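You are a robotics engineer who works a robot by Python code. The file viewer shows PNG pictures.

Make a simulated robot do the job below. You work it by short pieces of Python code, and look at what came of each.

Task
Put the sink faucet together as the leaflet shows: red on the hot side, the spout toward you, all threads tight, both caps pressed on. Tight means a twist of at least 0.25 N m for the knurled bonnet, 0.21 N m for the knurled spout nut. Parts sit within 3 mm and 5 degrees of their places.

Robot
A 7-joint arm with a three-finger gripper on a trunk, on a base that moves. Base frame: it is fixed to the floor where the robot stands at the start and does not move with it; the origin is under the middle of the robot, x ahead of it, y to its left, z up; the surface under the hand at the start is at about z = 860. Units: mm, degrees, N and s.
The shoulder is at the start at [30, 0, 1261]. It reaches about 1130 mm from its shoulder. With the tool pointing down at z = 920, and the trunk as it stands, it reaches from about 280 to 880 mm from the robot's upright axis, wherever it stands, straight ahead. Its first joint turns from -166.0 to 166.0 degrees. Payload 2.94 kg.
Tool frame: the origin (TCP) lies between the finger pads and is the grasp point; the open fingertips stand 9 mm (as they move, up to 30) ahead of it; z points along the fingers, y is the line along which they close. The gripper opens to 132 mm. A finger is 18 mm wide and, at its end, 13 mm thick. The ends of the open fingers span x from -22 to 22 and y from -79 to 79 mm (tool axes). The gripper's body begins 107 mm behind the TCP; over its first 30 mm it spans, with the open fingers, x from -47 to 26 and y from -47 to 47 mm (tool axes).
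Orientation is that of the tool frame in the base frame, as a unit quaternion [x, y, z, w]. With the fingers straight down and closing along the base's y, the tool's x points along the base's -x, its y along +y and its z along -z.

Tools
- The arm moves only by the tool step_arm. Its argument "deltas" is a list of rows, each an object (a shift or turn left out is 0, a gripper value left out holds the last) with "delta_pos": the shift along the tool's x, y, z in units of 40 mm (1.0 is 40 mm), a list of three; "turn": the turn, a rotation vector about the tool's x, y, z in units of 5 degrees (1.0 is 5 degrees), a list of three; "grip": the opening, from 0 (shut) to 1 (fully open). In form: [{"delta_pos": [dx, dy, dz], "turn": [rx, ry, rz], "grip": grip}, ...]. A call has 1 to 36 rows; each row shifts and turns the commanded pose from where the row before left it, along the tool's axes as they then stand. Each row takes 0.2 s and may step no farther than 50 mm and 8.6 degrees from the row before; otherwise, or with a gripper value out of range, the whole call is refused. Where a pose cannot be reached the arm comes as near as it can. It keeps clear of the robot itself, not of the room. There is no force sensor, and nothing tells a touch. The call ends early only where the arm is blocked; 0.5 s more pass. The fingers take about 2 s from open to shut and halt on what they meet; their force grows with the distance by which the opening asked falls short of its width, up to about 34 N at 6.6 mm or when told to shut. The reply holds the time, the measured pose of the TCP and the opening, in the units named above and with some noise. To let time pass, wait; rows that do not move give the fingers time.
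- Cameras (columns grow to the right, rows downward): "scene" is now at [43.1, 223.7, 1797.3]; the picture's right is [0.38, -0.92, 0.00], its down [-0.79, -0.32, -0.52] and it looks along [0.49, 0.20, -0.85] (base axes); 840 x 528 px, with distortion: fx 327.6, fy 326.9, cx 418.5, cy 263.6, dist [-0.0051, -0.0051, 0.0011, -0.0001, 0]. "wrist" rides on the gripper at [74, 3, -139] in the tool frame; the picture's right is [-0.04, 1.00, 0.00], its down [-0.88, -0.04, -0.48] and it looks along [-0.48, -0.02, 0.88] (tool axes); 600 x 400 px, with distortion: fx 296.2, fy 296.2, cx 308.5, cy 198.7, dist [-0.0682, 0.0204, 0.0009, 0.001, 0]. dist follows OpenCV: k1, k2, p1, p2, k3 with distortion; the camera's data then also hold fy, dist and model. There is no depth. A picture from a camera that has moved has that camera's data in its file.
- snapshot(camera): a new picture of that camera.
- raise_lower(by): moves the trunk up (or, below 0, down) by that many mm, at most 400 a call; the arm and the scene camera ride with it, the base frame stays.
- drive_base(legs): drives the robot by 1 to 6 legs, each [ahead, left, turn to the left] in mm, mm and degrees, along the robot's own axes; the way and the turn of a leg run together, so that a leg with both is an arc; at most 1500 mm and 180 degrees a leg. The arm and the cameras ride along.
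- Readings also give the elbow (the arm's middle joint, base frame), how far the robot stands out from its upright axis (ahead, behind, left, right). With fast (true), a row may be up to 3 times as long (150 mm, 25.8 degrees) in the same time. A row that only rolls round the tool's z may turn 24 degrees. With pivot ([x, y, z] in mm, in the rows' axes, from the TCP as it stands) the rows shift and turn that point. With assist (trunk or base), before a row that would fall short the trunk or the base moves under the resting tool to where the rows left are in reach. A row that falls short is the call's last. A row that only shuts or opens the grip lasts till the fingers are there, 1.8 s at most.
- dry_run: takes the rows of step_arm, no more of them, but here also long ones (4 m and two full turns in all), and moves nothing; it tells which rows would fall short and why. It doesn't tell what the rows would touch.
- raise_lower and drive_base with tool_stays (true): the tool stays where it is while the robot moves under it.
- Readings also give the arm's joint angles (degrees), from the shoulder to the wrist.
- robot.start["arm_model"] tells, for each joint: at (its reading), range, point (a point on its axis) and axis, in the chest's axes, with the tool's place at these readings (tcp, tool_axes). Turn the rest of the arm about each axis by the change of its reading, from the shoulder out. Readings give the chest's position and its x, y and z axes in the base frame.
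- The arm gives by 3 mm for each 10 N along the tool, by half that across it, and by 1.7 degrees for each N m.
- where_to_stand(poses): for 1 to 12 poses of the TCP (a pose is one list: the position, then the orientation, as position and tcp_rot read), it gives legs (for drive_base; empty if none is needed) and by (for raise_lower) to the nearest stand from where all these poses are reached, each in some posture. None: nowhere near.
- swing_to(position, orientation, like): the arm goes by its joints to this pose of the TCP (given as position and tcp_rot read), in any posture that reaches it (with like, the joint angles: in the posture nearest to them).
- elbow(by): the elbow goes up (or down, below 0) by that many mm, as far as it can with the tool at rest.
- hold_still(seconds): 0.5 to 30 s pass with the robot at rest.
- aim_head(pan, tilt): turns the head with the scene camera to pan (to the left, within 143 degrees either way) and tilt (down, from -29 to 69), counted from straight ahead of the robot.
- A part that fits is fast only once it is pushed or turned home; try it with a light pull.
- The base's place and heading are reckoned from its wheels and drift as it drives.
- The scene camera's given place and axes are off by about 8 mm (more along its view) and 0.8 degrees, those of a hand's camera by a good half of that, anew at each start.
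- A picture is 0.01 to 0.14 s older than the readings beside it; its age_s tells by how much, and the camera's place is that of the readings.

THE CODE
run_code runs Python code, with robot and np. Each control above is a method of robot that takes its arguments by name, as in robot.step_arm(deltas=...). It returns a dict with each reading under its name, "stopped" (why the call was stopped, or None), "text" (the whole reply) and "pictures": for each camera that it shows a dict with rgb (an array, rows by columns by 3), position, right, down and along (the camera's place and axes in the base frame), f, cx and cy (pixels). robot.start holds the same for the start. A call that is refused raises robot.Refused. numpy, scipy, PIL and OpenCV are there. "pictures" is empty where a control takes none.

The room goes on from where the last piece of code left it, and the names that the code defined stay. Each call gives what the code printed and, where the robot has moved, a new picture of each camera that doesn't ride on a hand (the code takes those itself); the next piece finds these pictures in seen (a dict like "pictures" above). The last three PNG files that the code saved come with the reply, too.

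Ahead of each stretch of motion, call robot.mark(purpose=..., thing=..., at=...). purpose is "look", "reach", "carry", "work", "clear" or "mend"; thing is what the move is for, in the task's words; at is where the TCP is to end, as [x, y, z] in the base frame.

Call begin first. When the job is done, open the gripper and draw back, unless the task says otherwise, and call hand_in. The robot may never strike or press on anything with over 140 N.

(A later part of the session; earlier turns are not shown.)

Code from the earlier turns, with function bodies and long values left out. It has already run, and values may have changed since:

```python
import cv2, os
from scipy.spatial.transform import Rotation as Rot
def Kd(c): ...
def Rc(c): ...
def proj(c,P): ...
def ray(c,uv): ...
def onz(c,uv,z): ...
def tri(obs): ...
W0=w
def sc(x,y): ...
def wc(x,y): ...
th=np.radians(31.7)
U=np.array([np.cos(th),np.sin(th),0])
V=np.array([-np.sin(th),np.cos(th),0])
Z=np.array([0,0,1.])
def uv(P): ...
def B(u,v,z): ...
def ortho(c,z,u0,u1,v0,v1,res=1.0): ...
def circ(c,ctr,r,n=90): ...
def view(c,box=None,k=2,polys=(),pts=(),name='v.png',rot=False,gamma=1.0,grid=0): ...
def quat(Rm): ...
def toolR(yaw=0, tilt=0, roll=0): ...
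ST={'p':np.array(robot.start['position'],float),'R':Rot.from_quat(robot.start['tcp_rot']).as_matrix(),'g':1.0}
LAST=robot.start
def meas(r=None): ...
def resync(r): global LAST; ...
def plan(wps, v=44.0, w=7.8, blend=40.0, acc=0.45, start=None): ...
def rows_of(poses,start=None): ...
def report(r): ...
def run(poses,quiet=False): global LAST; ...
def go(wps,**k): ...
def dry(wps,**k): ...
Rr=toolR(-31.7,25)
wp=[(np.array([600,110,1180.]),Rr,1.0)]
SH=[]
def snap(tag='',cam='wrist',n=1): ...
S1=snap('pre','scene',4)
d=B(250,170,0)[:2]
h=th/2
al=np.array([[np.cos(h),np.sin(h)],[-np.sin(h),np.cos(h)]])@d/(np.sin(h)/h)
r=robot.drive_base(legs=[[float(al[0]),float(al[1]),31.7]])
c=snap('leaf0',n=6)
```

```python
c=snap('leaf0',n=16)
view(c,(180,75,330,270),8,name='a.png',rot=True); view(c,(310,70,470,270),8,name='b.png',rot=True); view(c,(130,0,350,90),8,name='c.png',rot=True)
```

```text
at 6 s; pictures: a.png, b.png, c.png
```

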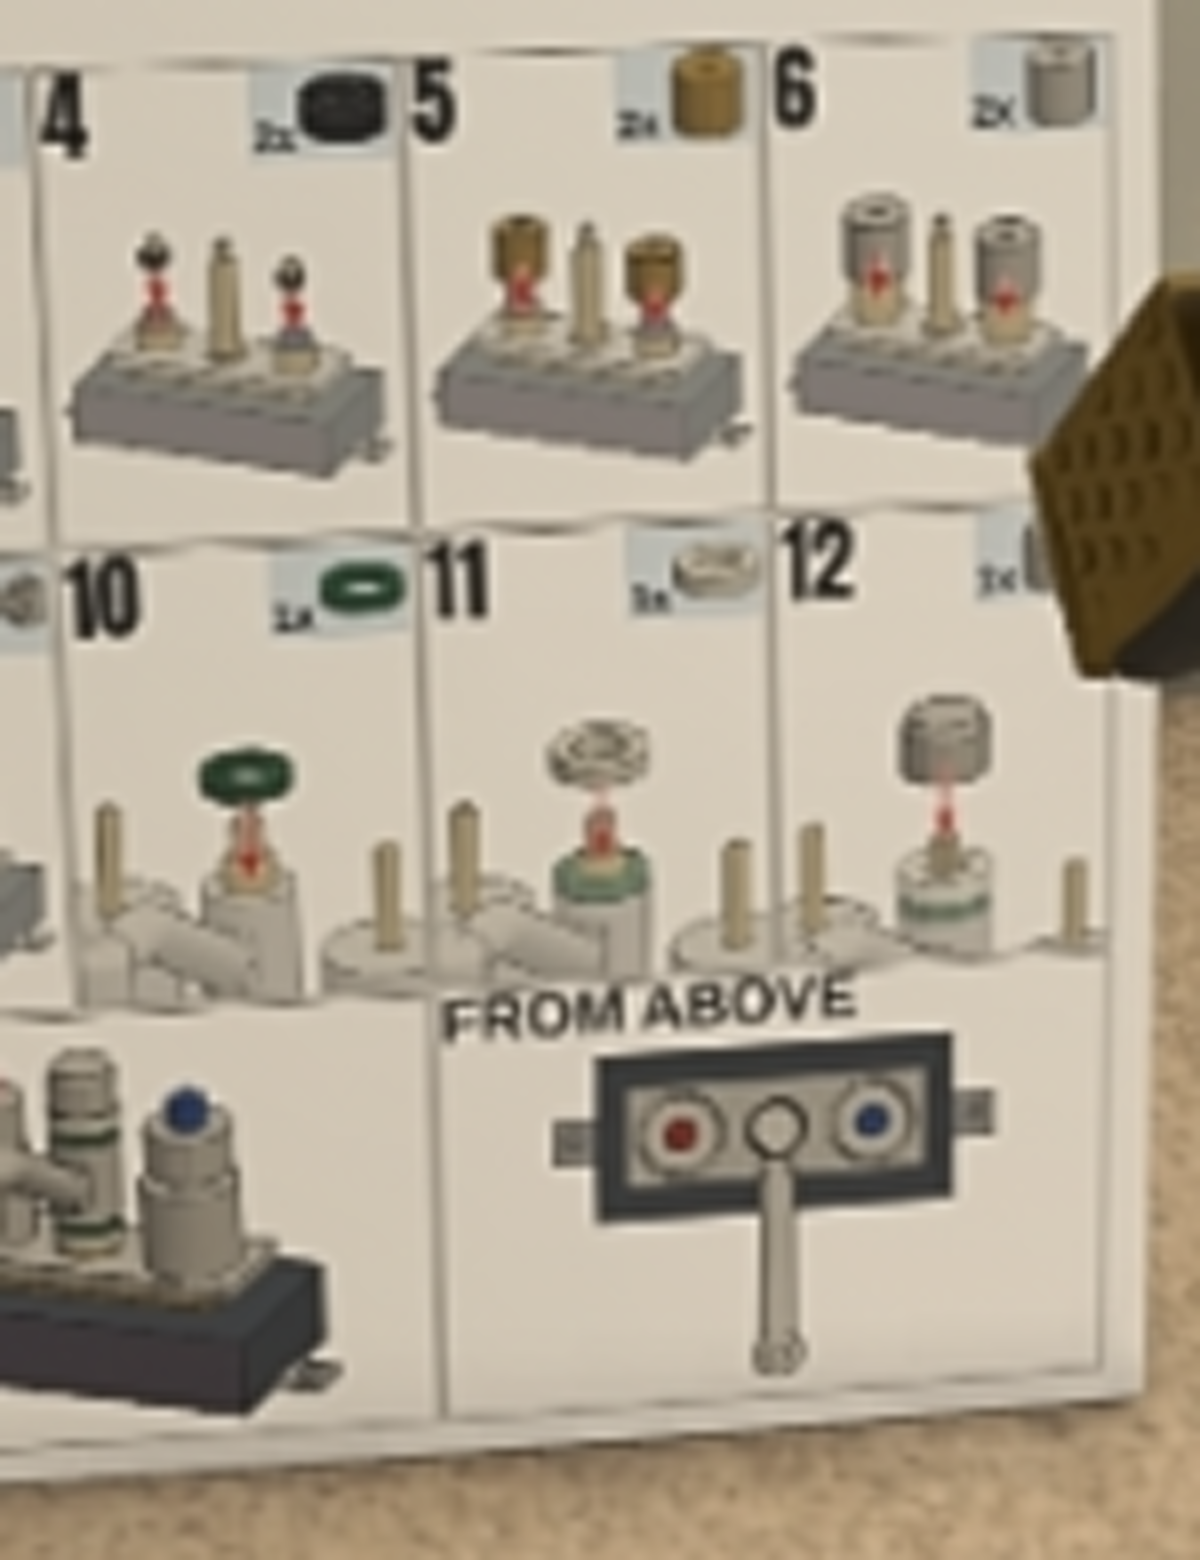

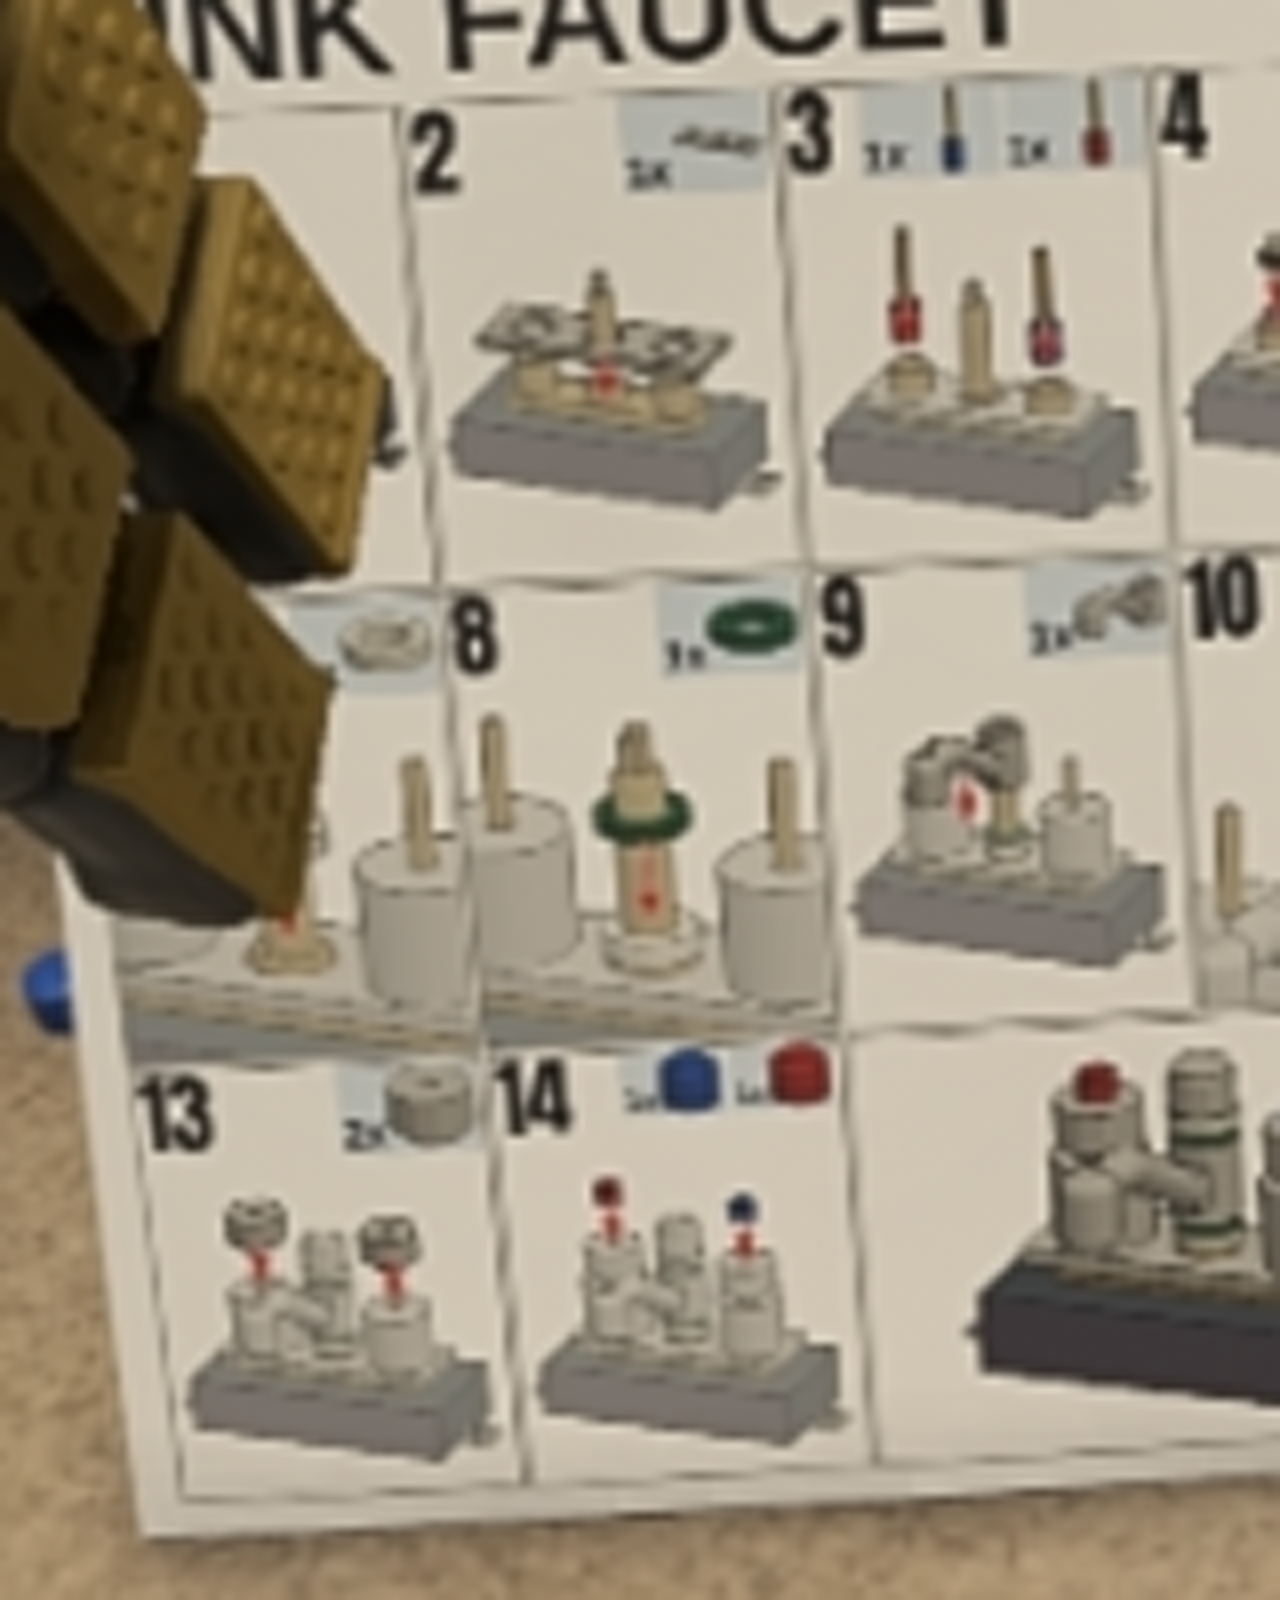

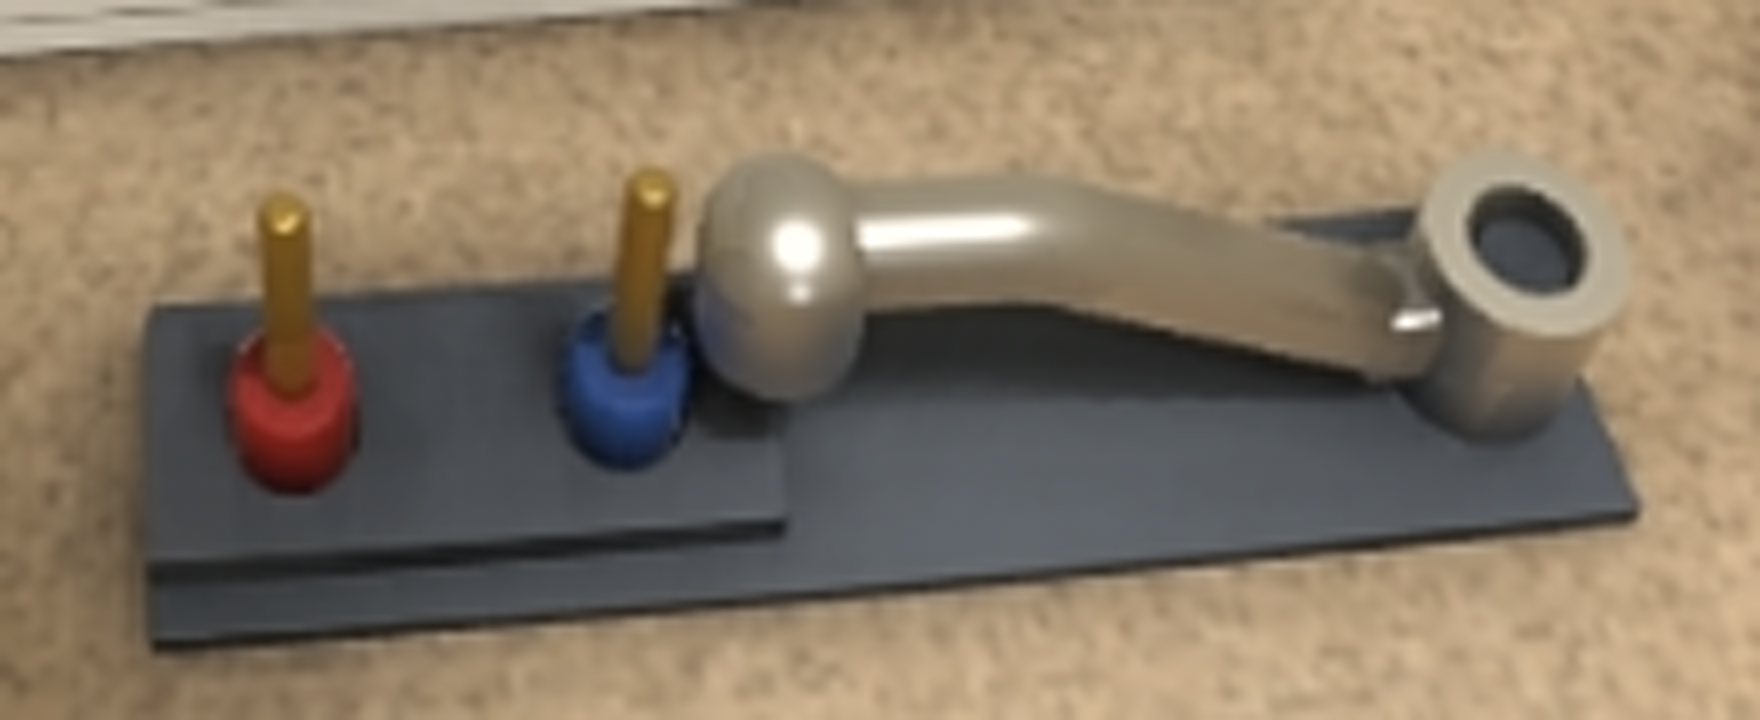

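```python
P0=SH[0]
def wr(x,y,k=2): return np.array([599-((x+.5)/k-.5),399-((y+.5)/k-.5)])
def t3(name,obs):
    P,e=tri(obs); print(name,uv(P),e); return P
t3('pump knob',[(P0,wr(361,571)),(W0,wc(495,570))])
t3('bonnet2',[(P0,wr(763,464)),(W0,wc(313,621))])
t3('pump screw',[(P0,wr(323,742)),(W0,wc(508,482))])
for a in [(623,691),(673,751),(819,622),(769,579),(677,694),(727,654),(771,616),(944,574),(545,293),(720,798)]: print(a,uv(onz(P0,wr(*a),860)))
t3('post top',[(S1,sc(572,627)),(W0,wc(850,403))])
L0=SH[-1]
for a in [(331,920),(335,1005),(409,761),(445,966),(1239,914),(105,1195),(380,700),(807,1171),(1362,1125)]: print(a,uv(onz(L0,wr(*a,k=3),860)))
```

```text
pump knob [ 688.2 -160.3 1023.4] [array([-0.6, -4. ]), array([0.4, 2.3])]
bonnet2 [ 705.5 -511.7  902.7] [array([-0.4, -1.7]), array([0.1, 1.3])]
pump screw [ 639.5 -113.9  977.2] [array([-0.8, -3.4]), array([0.6, 1.6])]
(623, 691) [ 627.8 -291.1  860. ]
(673, 751) [ 575.3 -293.4  860. ]
(819, 622) [ 582.9 -452.5  860. ]
(769, 579) [ 634.7 -451.4  860. ]
(677, 694) [ 603.8 -321.6  860. ]
(727, 654) [ 605.7 -373.1  860. ]
(771, 616) [ 609.  -425.5  860. ]
(944, 574) [ 549.4 -578.3  860. ]
(545, 293) [1209.7 -576.9  860. ]
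(720, 798) [ 536.3 -299.   860. ]
post top [ 704.2  179.1 1018.4] [array([-0. , -0.7]), array([-0.5, -1.1])]
(331, 920) [1006.8  581.5  860. ]
(335, 1005) [956.2 557.1 860. ]
(409, 761) [1127.3  582.3  860. ]
(445, 966) [976.9 507.  860. ]
(1239, 914) [987.1  83.5 860. ]
(105, 1195) [869.9 621.4 860. ]
(380, 700) [1188.6  626.7  860. ]
(807, 1171) [871.8 314.7 860. ]
(1362, 1125) [875.7  66.7 860. ]
at 6 s; pictures: none, as the robot has not moved
```

```python
def mark(p,t,at): robot.mark(purpose=p,thing=t,at=[float(x) for x in at])
mark('reach','deck plate',B(605,-372,880))
r=go([(B(715,215,1095),toolR(-15,0),1.0)])
c=snap('f1',n=6); view(c,k=3,name='a.png',rot=True)
```

```text
t 7.3 uvz [ 714.9  217.  1095.7] err(uvz) [-0.1  2.   0.7] rot err [0.24, -0.08, -0.26] w 132.1 J [-5.6, -0.1, 29.9, 111.0, 0.2, 38.9, 20.9] stopped None
at 7 s; pictures: scene, a.png
```

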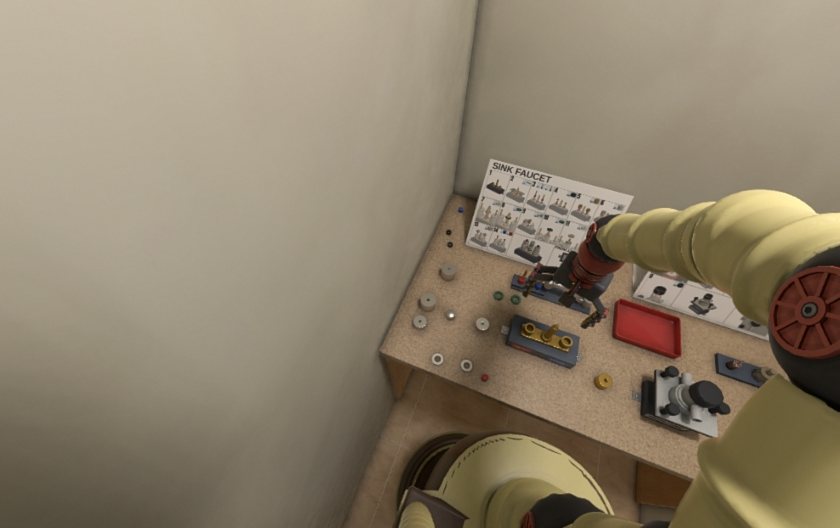

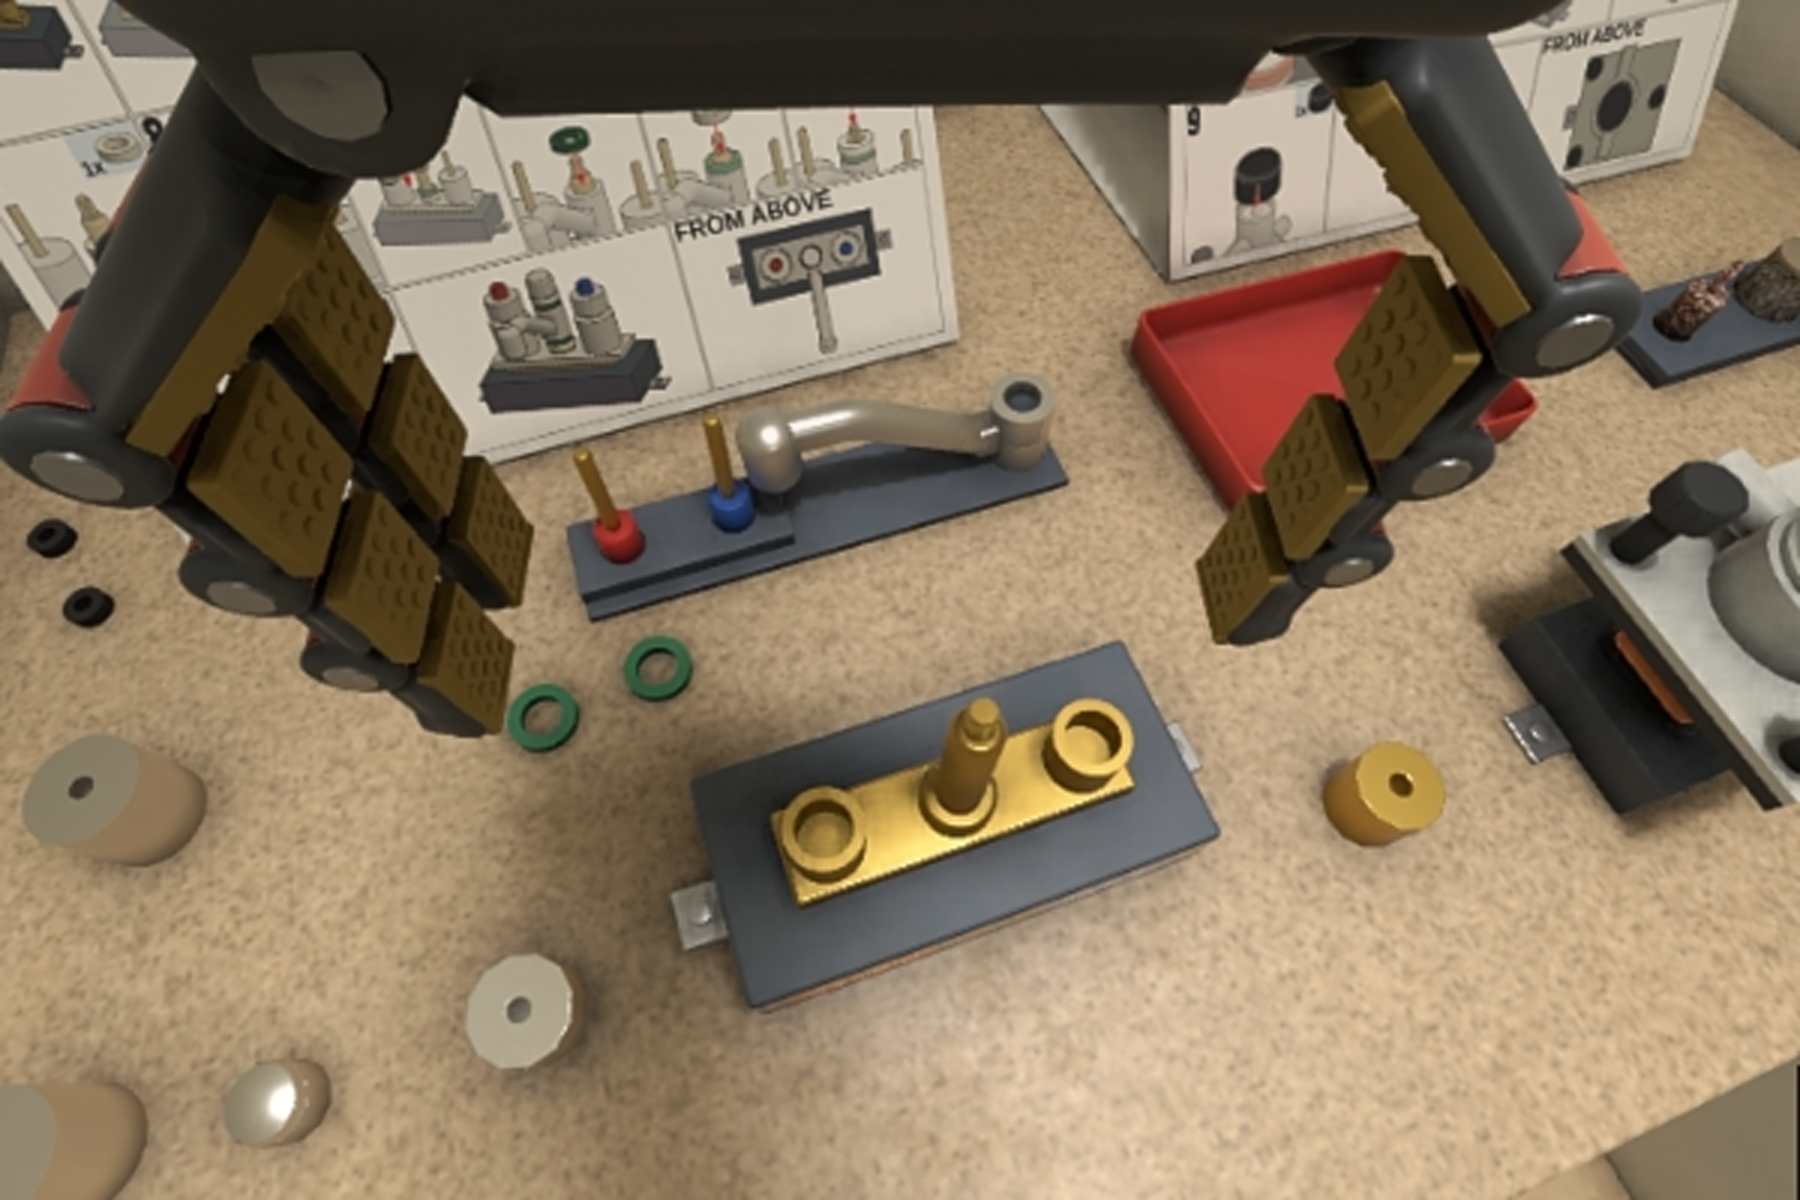

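```python
r=go([(B(680,75,1098),toolR(-45,0),0.85)])
c=snap('f2',n=6); a=view(c,k=2,name='a.png',rot=True)
r=go([(B(630,-200,1100),toolR(-75,0),0.7),(B(612,-330,1030),toolR(-88,0),0.62)])
c=snap('p1',n=6); a=view(c,k=2,name='b.png',rot=True)
```

```text
t 10.5 uvz [ 680.4   76.6 1096.7] err(uvz) [ 0.4  1.6 -1.3] rot err [-0.21, 0.14, -0.14] w 112.2 J [13.3, -3.4, 30.4, 114.4, -0.1, 38.5, 32.0] stopped None
t 13.9 uvz [ 611.3 -327.5 1031.1] err(uvz) [-0.7  2.5  1.1] rot err [-0.15, 0.21, -0.16] w 81.4 J [55.9, 23.3, 27.3, 86.6, -0.3, 42.7, 32.5] stopped None
at 14 s; pictures: scene, a.png, b.png
```

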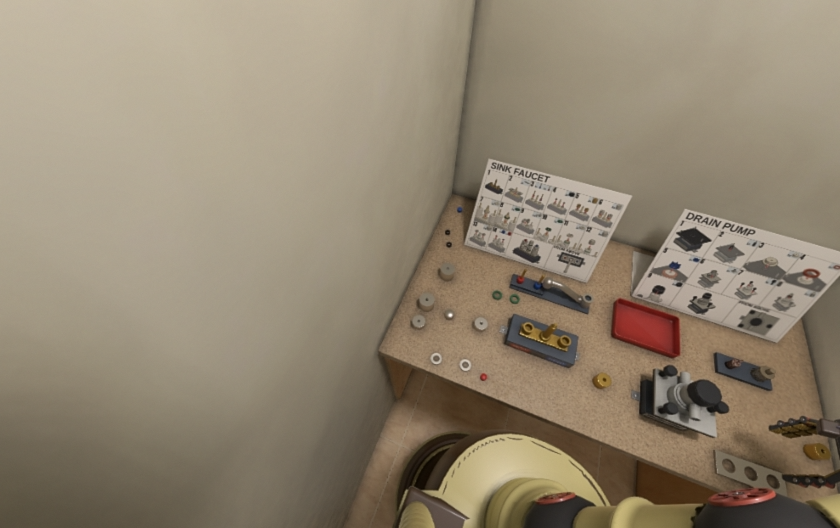

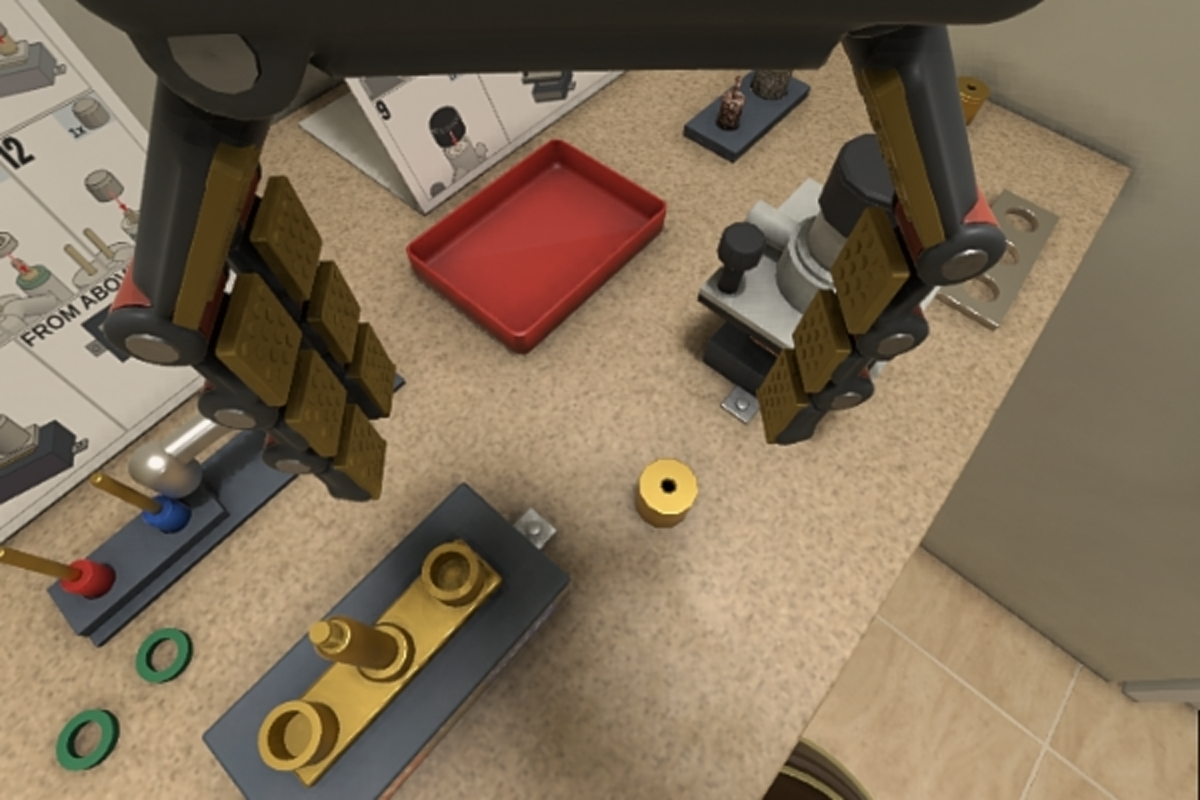

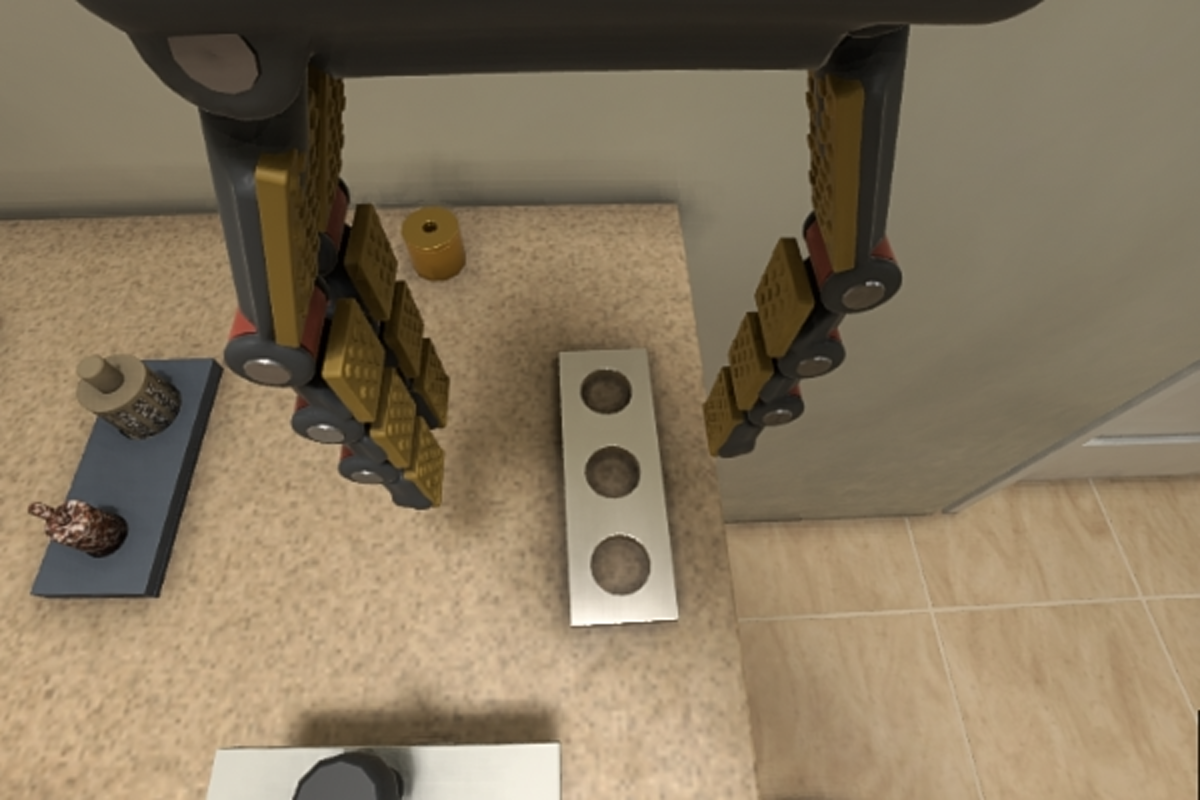

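```python
from scipy.optimize import least_squares
Ws=[c for c in SH if c['cam']=='wrist']
for c in Ws: print(c['id'],c['tag'],np.round(c['Rt'].T@(c['position']-c['tcp']),2).tolist(),np.round(Rot.from_matrix(c['Rt'].T@Rc(c).T).as_rotvec(degrees=True),2).tolist())
CAL={'x':np.zeros(6),'z':860.}
def adj(c,x,extra=None):
    # camera corrected by mount error x (camera axes: shift mm, rotvec deg), and per-view world error
    R=Rc(c).T; p=np.array(c['position'],float)+R@x[:3]; R=R@Rot.from_rotvec(np.radians(x[3:6])).as_matrix()
    if extra is not None:
        p=p+extra[:3]; R=Rot.from_rotvec(np.radians(extra[3:6])).as_matrix()@R
    d=dict(c); d['position']=p; d['right'],d['down'],d['along']=R.T; return d
def cam(c,own=True): return adj(c,CAL['x'],c.get('ex') if own else None)
def corkmask(c):
    im=cv2.GaussianBlur(c['rgb'],(0,0),1.2).astype(np.float32)+1
    r,g,b=im[...,0],im[...,1],im[...,2]
    m=(r/g>1.09)&(r/g<1.40)&(b/g>0.62)&(b/g<0.90)&(r>70)
    return cv2.erode(m.astype(np.uint8),np.ones((3,3),np.uint8))
def orth(c,z,u0,u1,v0,v1,res):
    us=np.arange(u0,u1,res); vs=np.arange(v0,v1,res)
    uu,vv=np.meshgrid(us,vs,indexing='ij')
    P=uu[...,None]*U+vv[...,None]*V+z*Z
    m=proj(c,P).astype(np.float32)
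    dirn=(P-c['position']); cosang=(dirn@c['along'])/np.linalg.norm(dirn,axis=-1)
    g=np.log(cv2.cvtColor(c['rgb'],cv2.COLOR_RGB2GRAY).astype(np.float32)+5)
    o=cv2.remap(g,m[...,0],m[...,1],cv2.INTER_CUBIC)
    k=cv2.remap(corkmask(c),m[...,0],m[...,1],cv2.INTER_NEAREST,borderValue=0)*(cosang>0.58)*(uu>535)*(np.abs(vv-20)<580)*(uu<1190)
    dist=np.linalg.norm(dirn,axis=-1)
    return o,k.astype(np.float32),dist
def match(a,b,search=12,res=0.8,half=16,step=22,thr=0.6):
    ca,cb=cam(a),cam(b); z=CAL['z']; box=(530,1190,-570,610)
    key=(tuple(CAL['x']),z,res)
    out=[]
    O=[]
    for c0,cc in((a,ca),(b,cb)):
        kk=key+(tuple(c0['ex']) if c0.get('ex') is not None else None,)
        if OC.get(c0['id'],(None,))[0]!=kk:
            o,k,d=orth(cc,z,*box,res)
            o=cv2.GaussianBlur(o,(0,0),1.0)-cv2.GaussianBlur(o,(0,0),5)
            OC[c0['id']]=(kk,o,cv2.boxFilter(k,-1,(2*half+5,2*half+5))>0.985,d.astype(np.float32))
        O.append(OC[c0['id']][1:])
    (oa,ka,da),(ob,kb,db)=O; S=int(search/res)
    ok=ka&kb&(da<560)&(db<560)
    for i in range(half+S,oa.shape[0]-half-S,step):
        for j in range(half+S,oa.shape[1]-half-S,step):
            if not ok[i,j]: continue
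            t=oa[i-half:i+half+1,j-half:j+half+1]; w_=ob[i-half-S:i+half+S+1,j-half-S:j+half+S+1]
            n=cv2.matchTemplate(w_,t,cv2.TM_CCOEFF_NORMED); y,x=np.unravel_index(n.argmax(),n.shape)
            if n[y,x]<thr or y in(0,2*S) or x in(0,2*S): continue
            dy=.5*(n[y-1,x]-n[y+1,x])/(n[y-1,x]-2*n[y,x]+n[y+1,x]); dx=.5*(n[y,x-1]-n[y,x+1])/(n[y,x-1]-2*n[y,x]+n[y,x+1])
            Pa=B(box[0]+i*res,box[2]+j*res,z); Pb=B(box[0]+(i+y+dy-S)*res,box[2]+(j+x+dx-S)*res,z)
            out.append(np.r_[proj(ca,Pa),proj(cb,Pb),(y+dy-S)*res,(x+dx-S)*res,n[y,x]])
    return np.array(out).reshape(-1,7)
OC={}
G=[c for c in SH if c['cam']=='wrist' and c['id']>=4]
M={}
for i,a in enumerate(G):
    for b in G[i+1:]:
        m=match(a,b,search=20); print(a['tag'],b['tag'],len(m),np.median(m[:,4:],0) if len(m) else '',np.std(m[:,4:6],0) if len(m) else '')
        if len(m)>4: M[(a['id'],b['id'])]=m
```

```text
0 pre [74.56, 4.6, -140.14] [-21.79, -22.93, 90.33]
2 leaf0 [73.25, 5.25, -140.13] [-21.77, -22.96, 90.49]
4 leaf0 [73.25, 5.25, -140.13] [-21.77, -22.96, 90.49]
5 f1 [73.33, 5.57, -138.57] [-21.81, -22.92, 90.44]
6 f2 [73.56, 3.89, -139.61] [-21.98, -22.92, 90.4]
7 p1 [73.91, 4.24, -137.53] [-21.97, -22.88, 90.31]
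leaf0 f1 27 [-1.9 -4.2  0.9] [0.5 0.4]
leaf0 f2 4 [ -1.4 -10.5   1. ] [0.2 0.1]
leaf0 p1 0  
f1 f2 144 [ 0.2 -7.4  1. ] [0.6 1.3]
f1 p1 0  
f2 p1 5 [-2.8 -7.3  0.9] [0.7 1. ]
at 14 s; pictures: none, as the robot has not moved
```

```python
RCT=Rot.from_rotvec(np.radians([-21.86,-22.92,90.39])).as_matrix(); PCT=np.array([74,3,-139.])
def tcp_from(c):
    R=Rc(c).T@RCT.T; return c['position']-R@PCT,R
for c in G:
    p,R=tcp_from(c); print(c['tag'],uv(p-c['cmd'][0]),uv(c['tcp']-c['cmd'][0]),np.round(Rot.from_matrix(R@c['cmd'][1].T).as_rotvec(degrees=True),2).tolist())
def nrm(c,px):
    K,d=Kd(c); return np.c_[cv2.undistortPointsIter(px.reshape(-1,1,2).astype(float),K,d,None,None,(3,30,1e-9)).reshape(-1,2),np.ones(len(px))]
def BA(sp=0.3,sr=0.06,maxn=60,verbose=True):
    ids=sorted({i for k in M for i in k}); ix={i:n for n,i in enumerate(ids)}
    rng=np.random.default_rng(0); D=[]
    for (a,b),m in M.items():
        if len(m)>maxn: m=m[rng.choice(len(m),maxn,replace=False)]
        D.append((a,b,nrm(SH[a],m[:,:2]),nrm(SH[b],m[:,2:4])))
    R0={i:Rc(SH[i]).T for i in ids}
    def f(x):
        Rm=Rot.from_rotvec(np.radians(x[3:6])).as_matrix(); E=x[7:].reshape(-1,6); RE=Rot.from_rotvec(np.radians(E[:,3:])).as_matrix()
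        C={i:(SH[i]['position']+R0[i]@x[:3]+E[ix[i],:3],RE[ix[i]]@R0[i]@Rm) for i in ids}
        out=[]
        for a,b,na,nb in D:
            pa,Ra=C[a];pb,Rb=C[b]; va=na@Ra.T; vb=nb@Rb.T
            ta=(x[6]-pa[2])/va[:,2]; tb=(x[6]-pb[2])/vb[:,2]
            e=(pa+va*ta[:,None])-(pb+vb*tb[:,None])
            e=e[:,:2]/(np.maximum(ta,tb)[:,None]/296*0.25)
            out.append((e/(1+(e**2).sum(1,keepdims=True)/9)**0.35).ravel())
        out+= [x[:3]/4,x[3:6]/0.5,[(x[6]-860)/5],(E[:,:3]/sp).ravel(),(E[:,3:]/sr).ravel()]
        return np.concatenate(out)
    x0=np.r_[CAL['x'],CAL['z'],np.concatenate([SH[i].get('ex',np.zeros(6)) for i in ids])]
    s=least_squares(f,x0); x=s.x; sd=np.sqrt(np.diag(np.linalg.inv(s.jac.T@s.jac)))
    CAL['x']=x[:6]; CAL['z']=x[6]
    for i in ids: SH[i]['ex']=x[7+6*ix[i]:13+6*ix[i]]
    print('mount',np.round(x[:7],2).tolist(),'sd',np.round(sd[:7],2).tolist(),'rms',np.sqrt(np.mean(s.fun**2)).round(2))
    if verbose:
        for i in ids[-12:]: print(i,SH[i]['tag'],np.round(SH[i]['ex'],2).tolist())
BA()
```

```text
leaf0 [0.1 2.  1.3] [0. 0. 0.] [-0.02, 0.03, -0.12]
f1 [1.1 4.2 0.2] [-0.1  2.   0.7] [0.21, -0.05, -0.31]
f2 [ 1.6  1.9 -0.6] [ 0.4  1.6 -1.3] [-0.16, 0.05, -0.14]
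p1 [ 0.8  2.3 -0.3] [-0.7  2.5  1.1] [-0.15, 0.12, -0.06]
mount [-2.29, -1.53, -5.59, 0.61, -0.16, -0.38, 859.66] sd [1.11, 0.91, 1.68, 0.08, 0.08, 0.1, 2.53] rms 0.37
4 leaf0 [-0.09, -0.01, 0.15, 0.01, 0.0, -0.04]
5 f1 [0.24, -0.24, -0.28, -0.0, -0.02, 0.01]
6 f2 [-0.17, 0.32, 0.17, 0.03, 0.03, 0.03]
7 p1 [0.02, -0.07, -0.04, -0.02, -0.0, 0.01]
at 14 s; pictures: none, as the robot has not moved
```

```python
def toolcam(c=None):
    c=c or SH[5]; d=dict(c); d['position']=PCT.copy(); d['right'],d['down'],d['along']=RCT.T
    return adj(d,CAL['x'])
tc=toolcam(); print(tc['position'])
def rect(x0,x1,y,z0,z1): return np.array([[x0,y,z0],[x1,y,z0],[x1,y,z1],[x0,y,z1],[x0,y,z0]],float)
def pads(w,zt,L=22): return [rect(-9,9,-w/2,zt-L,zt),rect(4,22,w/2,zt-L,zt),rect(-22,-4,w/2,zt-L,zt)]
c=SH[4]
a=view(c,(160,170,220,250),12,[proj(tc,p) for p in pads(132,9)],name='a.png',gamma=.6,grid=10)
b=view(c,(410,145,480,255),12,[proj(tc,p) for p in pads(132,9)],name='b.png',gamma=.6,grid=10)
```

```text
[  78.1    0.9 -143.2]
at 14 s; pictures: a.png, b.png
```

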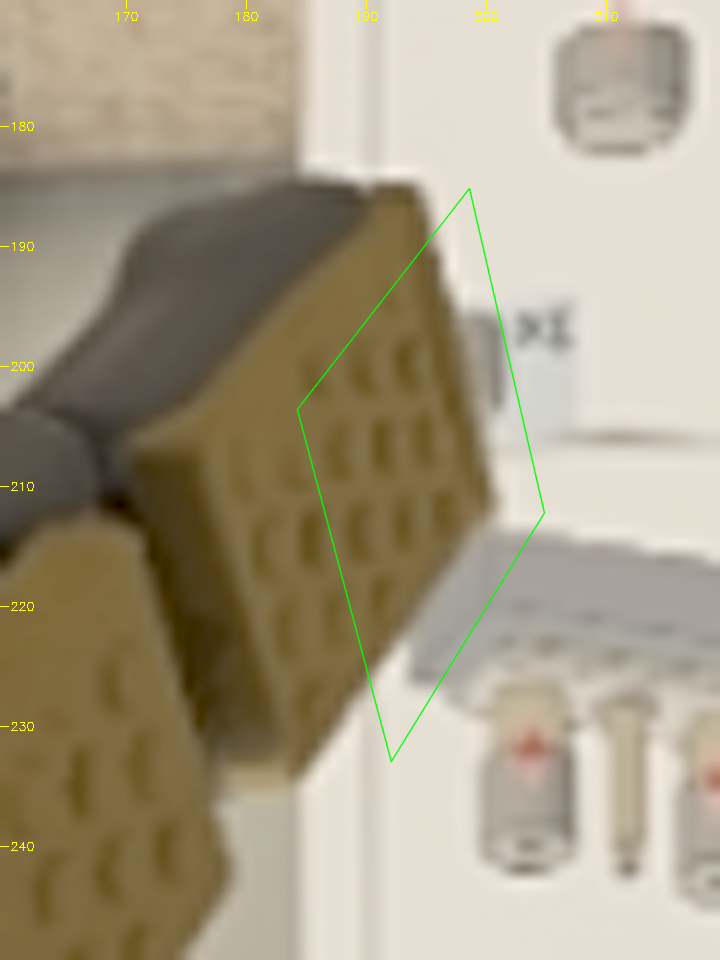

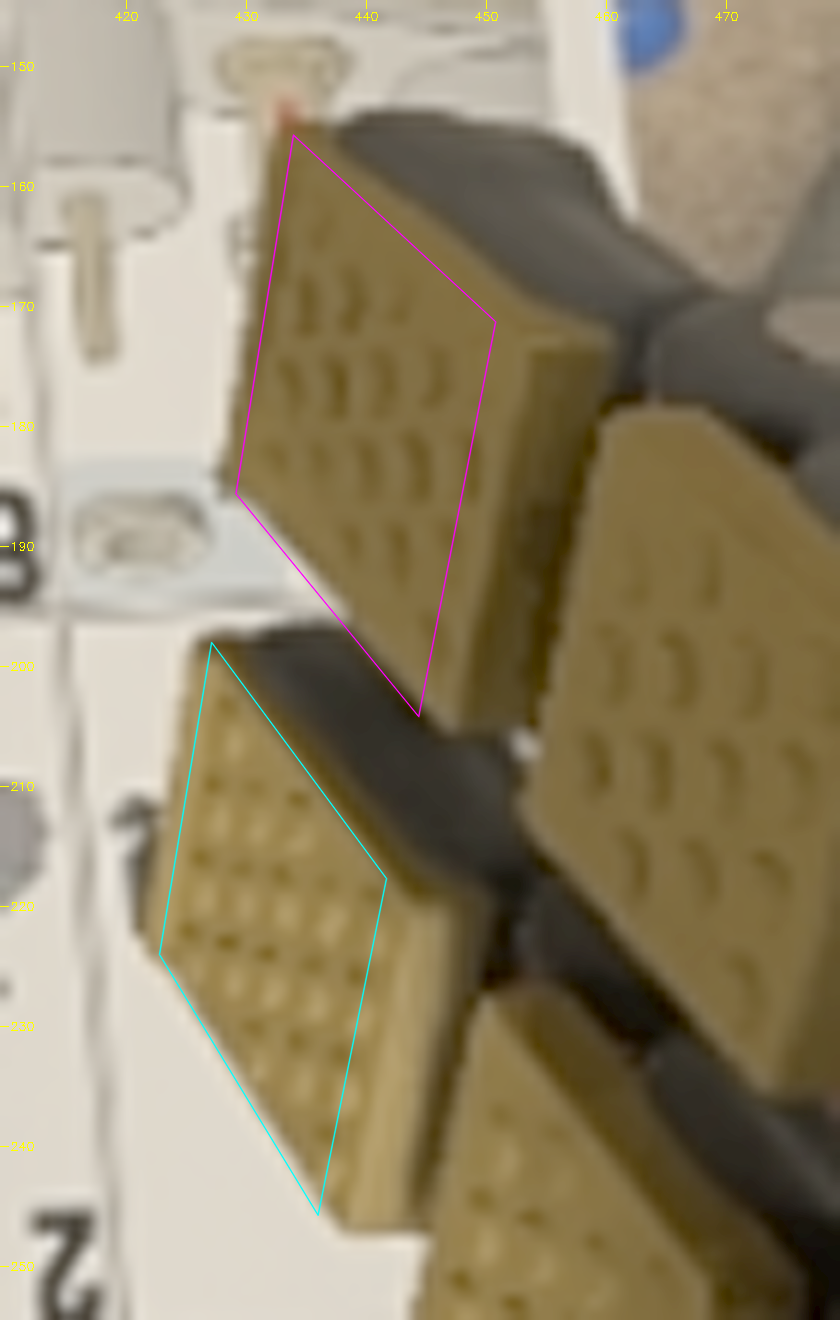

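```python
FP=np.array([[9,-66,9],[-9,-66,9],[22,66,9],[4,66,9],[-4,66,9],[-22,66,9.]])
FI=np.array([[194.5,184.6],[200.9,212.4],[432.7,154.4],[428.0,185.3],[426.0,197.3],[420.9,222.3]])
def tcx(x):
    d=dict(SH[5]); d['position']=PCT.copy(); d['right'],d['down'],d['along']=RCT.T; return adj(d,x)
s=least_squares(lambda t:(proj(tcx(np.r_[t,CAL['x'][3:]]),FP)-FI).ravel(),np.zeros(3)); print(s.x,s.fun,tcx(np.r_[s.x,CAL['x'][3:]])['position'])
s=least_squares(lambda t:np.r_[(proj(tcx(t),FP)-FI).ravel(),t[3:]],np.zeros(6)); print(np.round(s.x,2).tolist(),s.fun,tcx(s.x)['position'])
c=SH[7]; print(c['width'])
a=view(c,(215,155,265,225),14,name='a.png',gamma=.6,grid=10)
b=view(c,(365,135,420,245),12,name='b.png',gamma=.6,grid=10)
```

```text
[-0.7 -1.2 -3.6] [ 0.  -0.2  0.1 -0.7 -0.1  0.1 -0.2 -0.5 -0.2  0.   0.5  1.4] [  76.7    2.5 -141.6]
[-2.2, -3.65, -3.57, -0.21, 0.29, -0.18] [-0.1  0.3  0.2 -0.3  0.1  0.1 -0.2 -0.7 -0.3 -0.2  0.3  0.8 -0.2  0.3 -0.2] [  79.     1.  -140.4]
81.4
at 14 s; pictures: a.png, b.png
```

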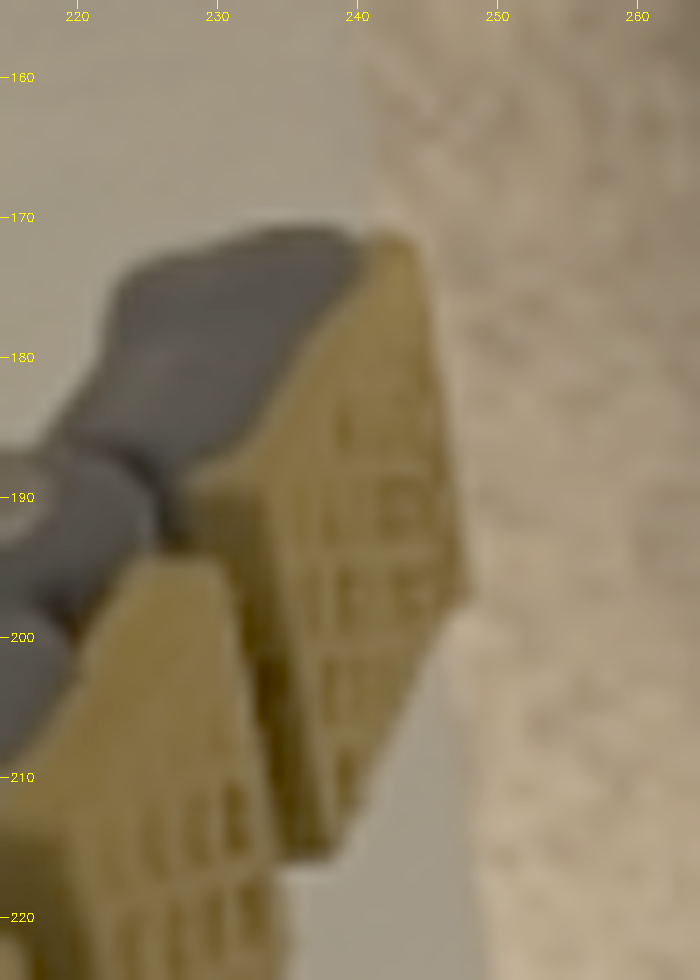

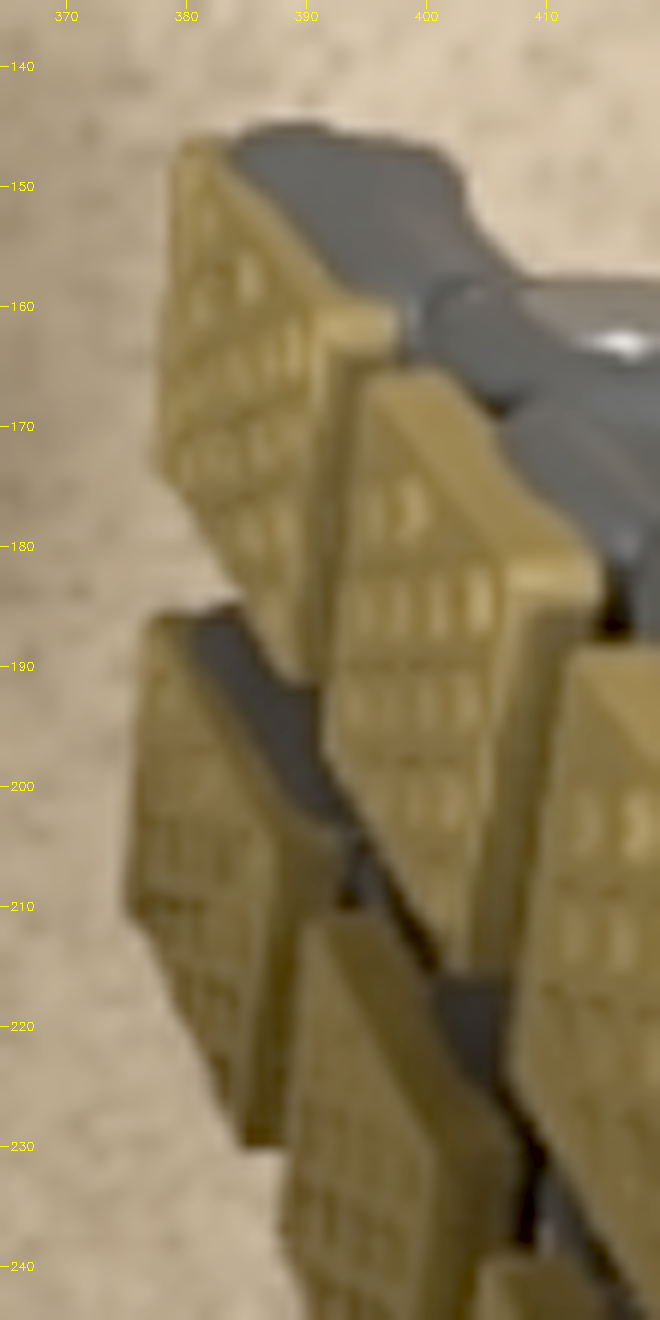

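```python
def BA(sp=0.3,sr=0.06,maxn=60,verbose=True,nshow=8):
    ids=sorted({i for k in M for i in k}); ix={i:n for n,i in enumerate(ids)}
    rng=np.random.default_rng(0); D=[]
    for (a,b),m in M.items():
        if len(m)>maxn: m=m[rng.choice(len(m),maxn,replace=False)]
        D.append((a,b,nrm(SH[a],m[:,:2]),nrm(SH[b],m[:,2:4])))
    R0={i:Rc(SH[i]).T for i in ids}
    def f(x):
        Rm=Rot.from_rotvec(np.radians(x[3:6])).as_matrix(); E=x[7:].reshape(-1,6); RE=Rot.from_rotvec(np.radians(E[:,3:])).as_matrix()
        C={i:(SH[i]['position']+R0[i]@x[:3]+E[ix[i],:3],RE[ix[i]]@R0[i]@Rm) for i in ids}
        out=[]
        for a,b,na,nb in D:
            pa,Ra=C[a];pb,Rb=C[b]; va=na@Ra.T; vb=nb@Rb.T
            ta=(x[6]-pa[2])/va[:,2]; tb=(x[6]-pb[2])/vb[:,2]
            e=(pa+va*ta[:,None])-(pb+vb*tb[:,None])
            e=e[:,:2]/(np.maximum(ta,tb)[:,None]/296*0.2)
            out.append((e/(1+(e**2).sum(1,keepdims=True)/9)**0.35).ravel())
        out+= [x[:3]/4,x[3:6]/0.5,[(x[6]-860)/5],(E[:,:3]/sp).ravel(),(E[:,3:]/sr).ravel(),(proj(tcx(x[:6]),FP)-FI).ravel()/2.0]
        return np.concatenate(out)
    x0=np.r_[CAL['x'],CAL['z'],np.concatenate([SH[i].get('ex',np.zeros(6)) for i in ids])]
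    s=least_squares(f,x0); x=s.x; sd=np.sqrt(np.diag(np.linalg.inv(s.jac.T@s.jac)))
    CAL['x']=x[:6]; CAL['z']=x[6]
    for i in ids: SH[i]['ex']=x[7+6*ix[i]:13+6*ix[i]]
    print('mount',np.round(x[:7],2).tolist(),'sd',np.round(sd[:7],2).tolist(),'rms',np.sqrt(np.mean(s.fun**2)).round(2),'cam in tool',toolcam()['position'])
    if verbose:
        for i in ids[-nshow:]: print(i,SH[i]['tag'],np.round(SH[i]['ex'],2).tolist())
def rematch(ids=None,search=5,minn=5):
    G=[c for c in SH if c['cam']=='wrist' and c['id']>=4 and not c.get('skip')]
    for i,a in enumerate(G):
        for b in G[i+1:]:
            if ids is not None and a['id'] not in ids and b['id'] not in ids: continue
            m=match(a,b,search=search,step=16)
            if len(m)>=minn:
                med=np.median(m[:,4:6],0); m=m[np.linalg.norm(m[:,4:6]-med,axis=1)<3]
            if len(m)>=minn: M[(a['id'],b['id'])]=m
rematch(); print({k:len(m) for k,m in M.items()}); BA()
def fit_tips(px):
    tc=toolcam()
    def P(t): return FP*[1,0,0]+np.c_[np.full(6,t[3]),np.sign(FP[:,1])*t[0]/2+t[2],np.full(6,t[1])]
    px=np.array(px,float); ok=~np.isnan(px[:,0])
    s=least_squares(lambda t:np.r_[(proj(tc,P(t))-px)[ok].ravel(),t[3]*3],[80,20,0,0]); print('w,ztip,y0,x0',s.x,s.fun)
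fit_tips(FI)
fit_tips([(244.3,171.0),(248.3,197.5),(379.2,145.5),(377.2,174.2),(376.6,185.4),(374.7,210.8)])
c=cam(SH[7])
for a in [(559,352),(646,349),(677,619),(571,625),(606,390),(612,472),(620,565)]: print(uv(onz(c,wr(*a),CAL['z']+3)))
view(SH[7],(250,70,330,240),8,name='a.png',grid=10)
```

```text
code12:22: RuntimeWarning: overflow encountered in cast
  m=proj(c,P).astype(np.float32)
{(4, 5): 55, (5, 6): 286, (6, 7): 10, (4, 6): 20}
mount [-1.17, -1.42, -4.51, 0.58, -0.12, -0.39, 857.29] sd [0.45, 0.42, 0.93, 0.07, 0.06, 0.07, 1.43] rms 0.4 cam in tool [  77.4    2.  -142.3]
4 leaf0 [0.0, -0.05, 0.08, 0.03, -0.01, -0.05]
5 f1 [0.31, -0.22, -0.19, -0.02, -0.01, 0.02]
6 f2 [-0.39, 0.33, 0.19, 0.03, 0.06, 0.03]
7 p1 [0.07, -0.06, -0.07, -0.02, -0.0, 0.01]
w,ztip,y0,x0 [133.2   9.5  -0.4  -0. ] [-0.  -0.2  0.  -0.8 -0.1  0.4 -0.2 -0.5 -0.2 -0.   0.6  1.1 -0. ]
w,ztip,y0,x0 [82.1 26.7 -0.3  0.1] [ 0.1  0.1 -0.1 -0.6  0.1  0.7  0.1 -0.1 -0.1  0.4 -0.1 -0.3  0.2]
[ 622.9 -449.7  860.3]
[ 568.5 -452.   860.3]
[ 561.4 -290.9  860.3]
[ 614.8 -288.4  860.3]
[ 594.2 -422.7  860.3]
[ 592.1 -370.1  860.3]
[ 589.3 -318.3  860.3]
at 14 s; pictures: a.png
```

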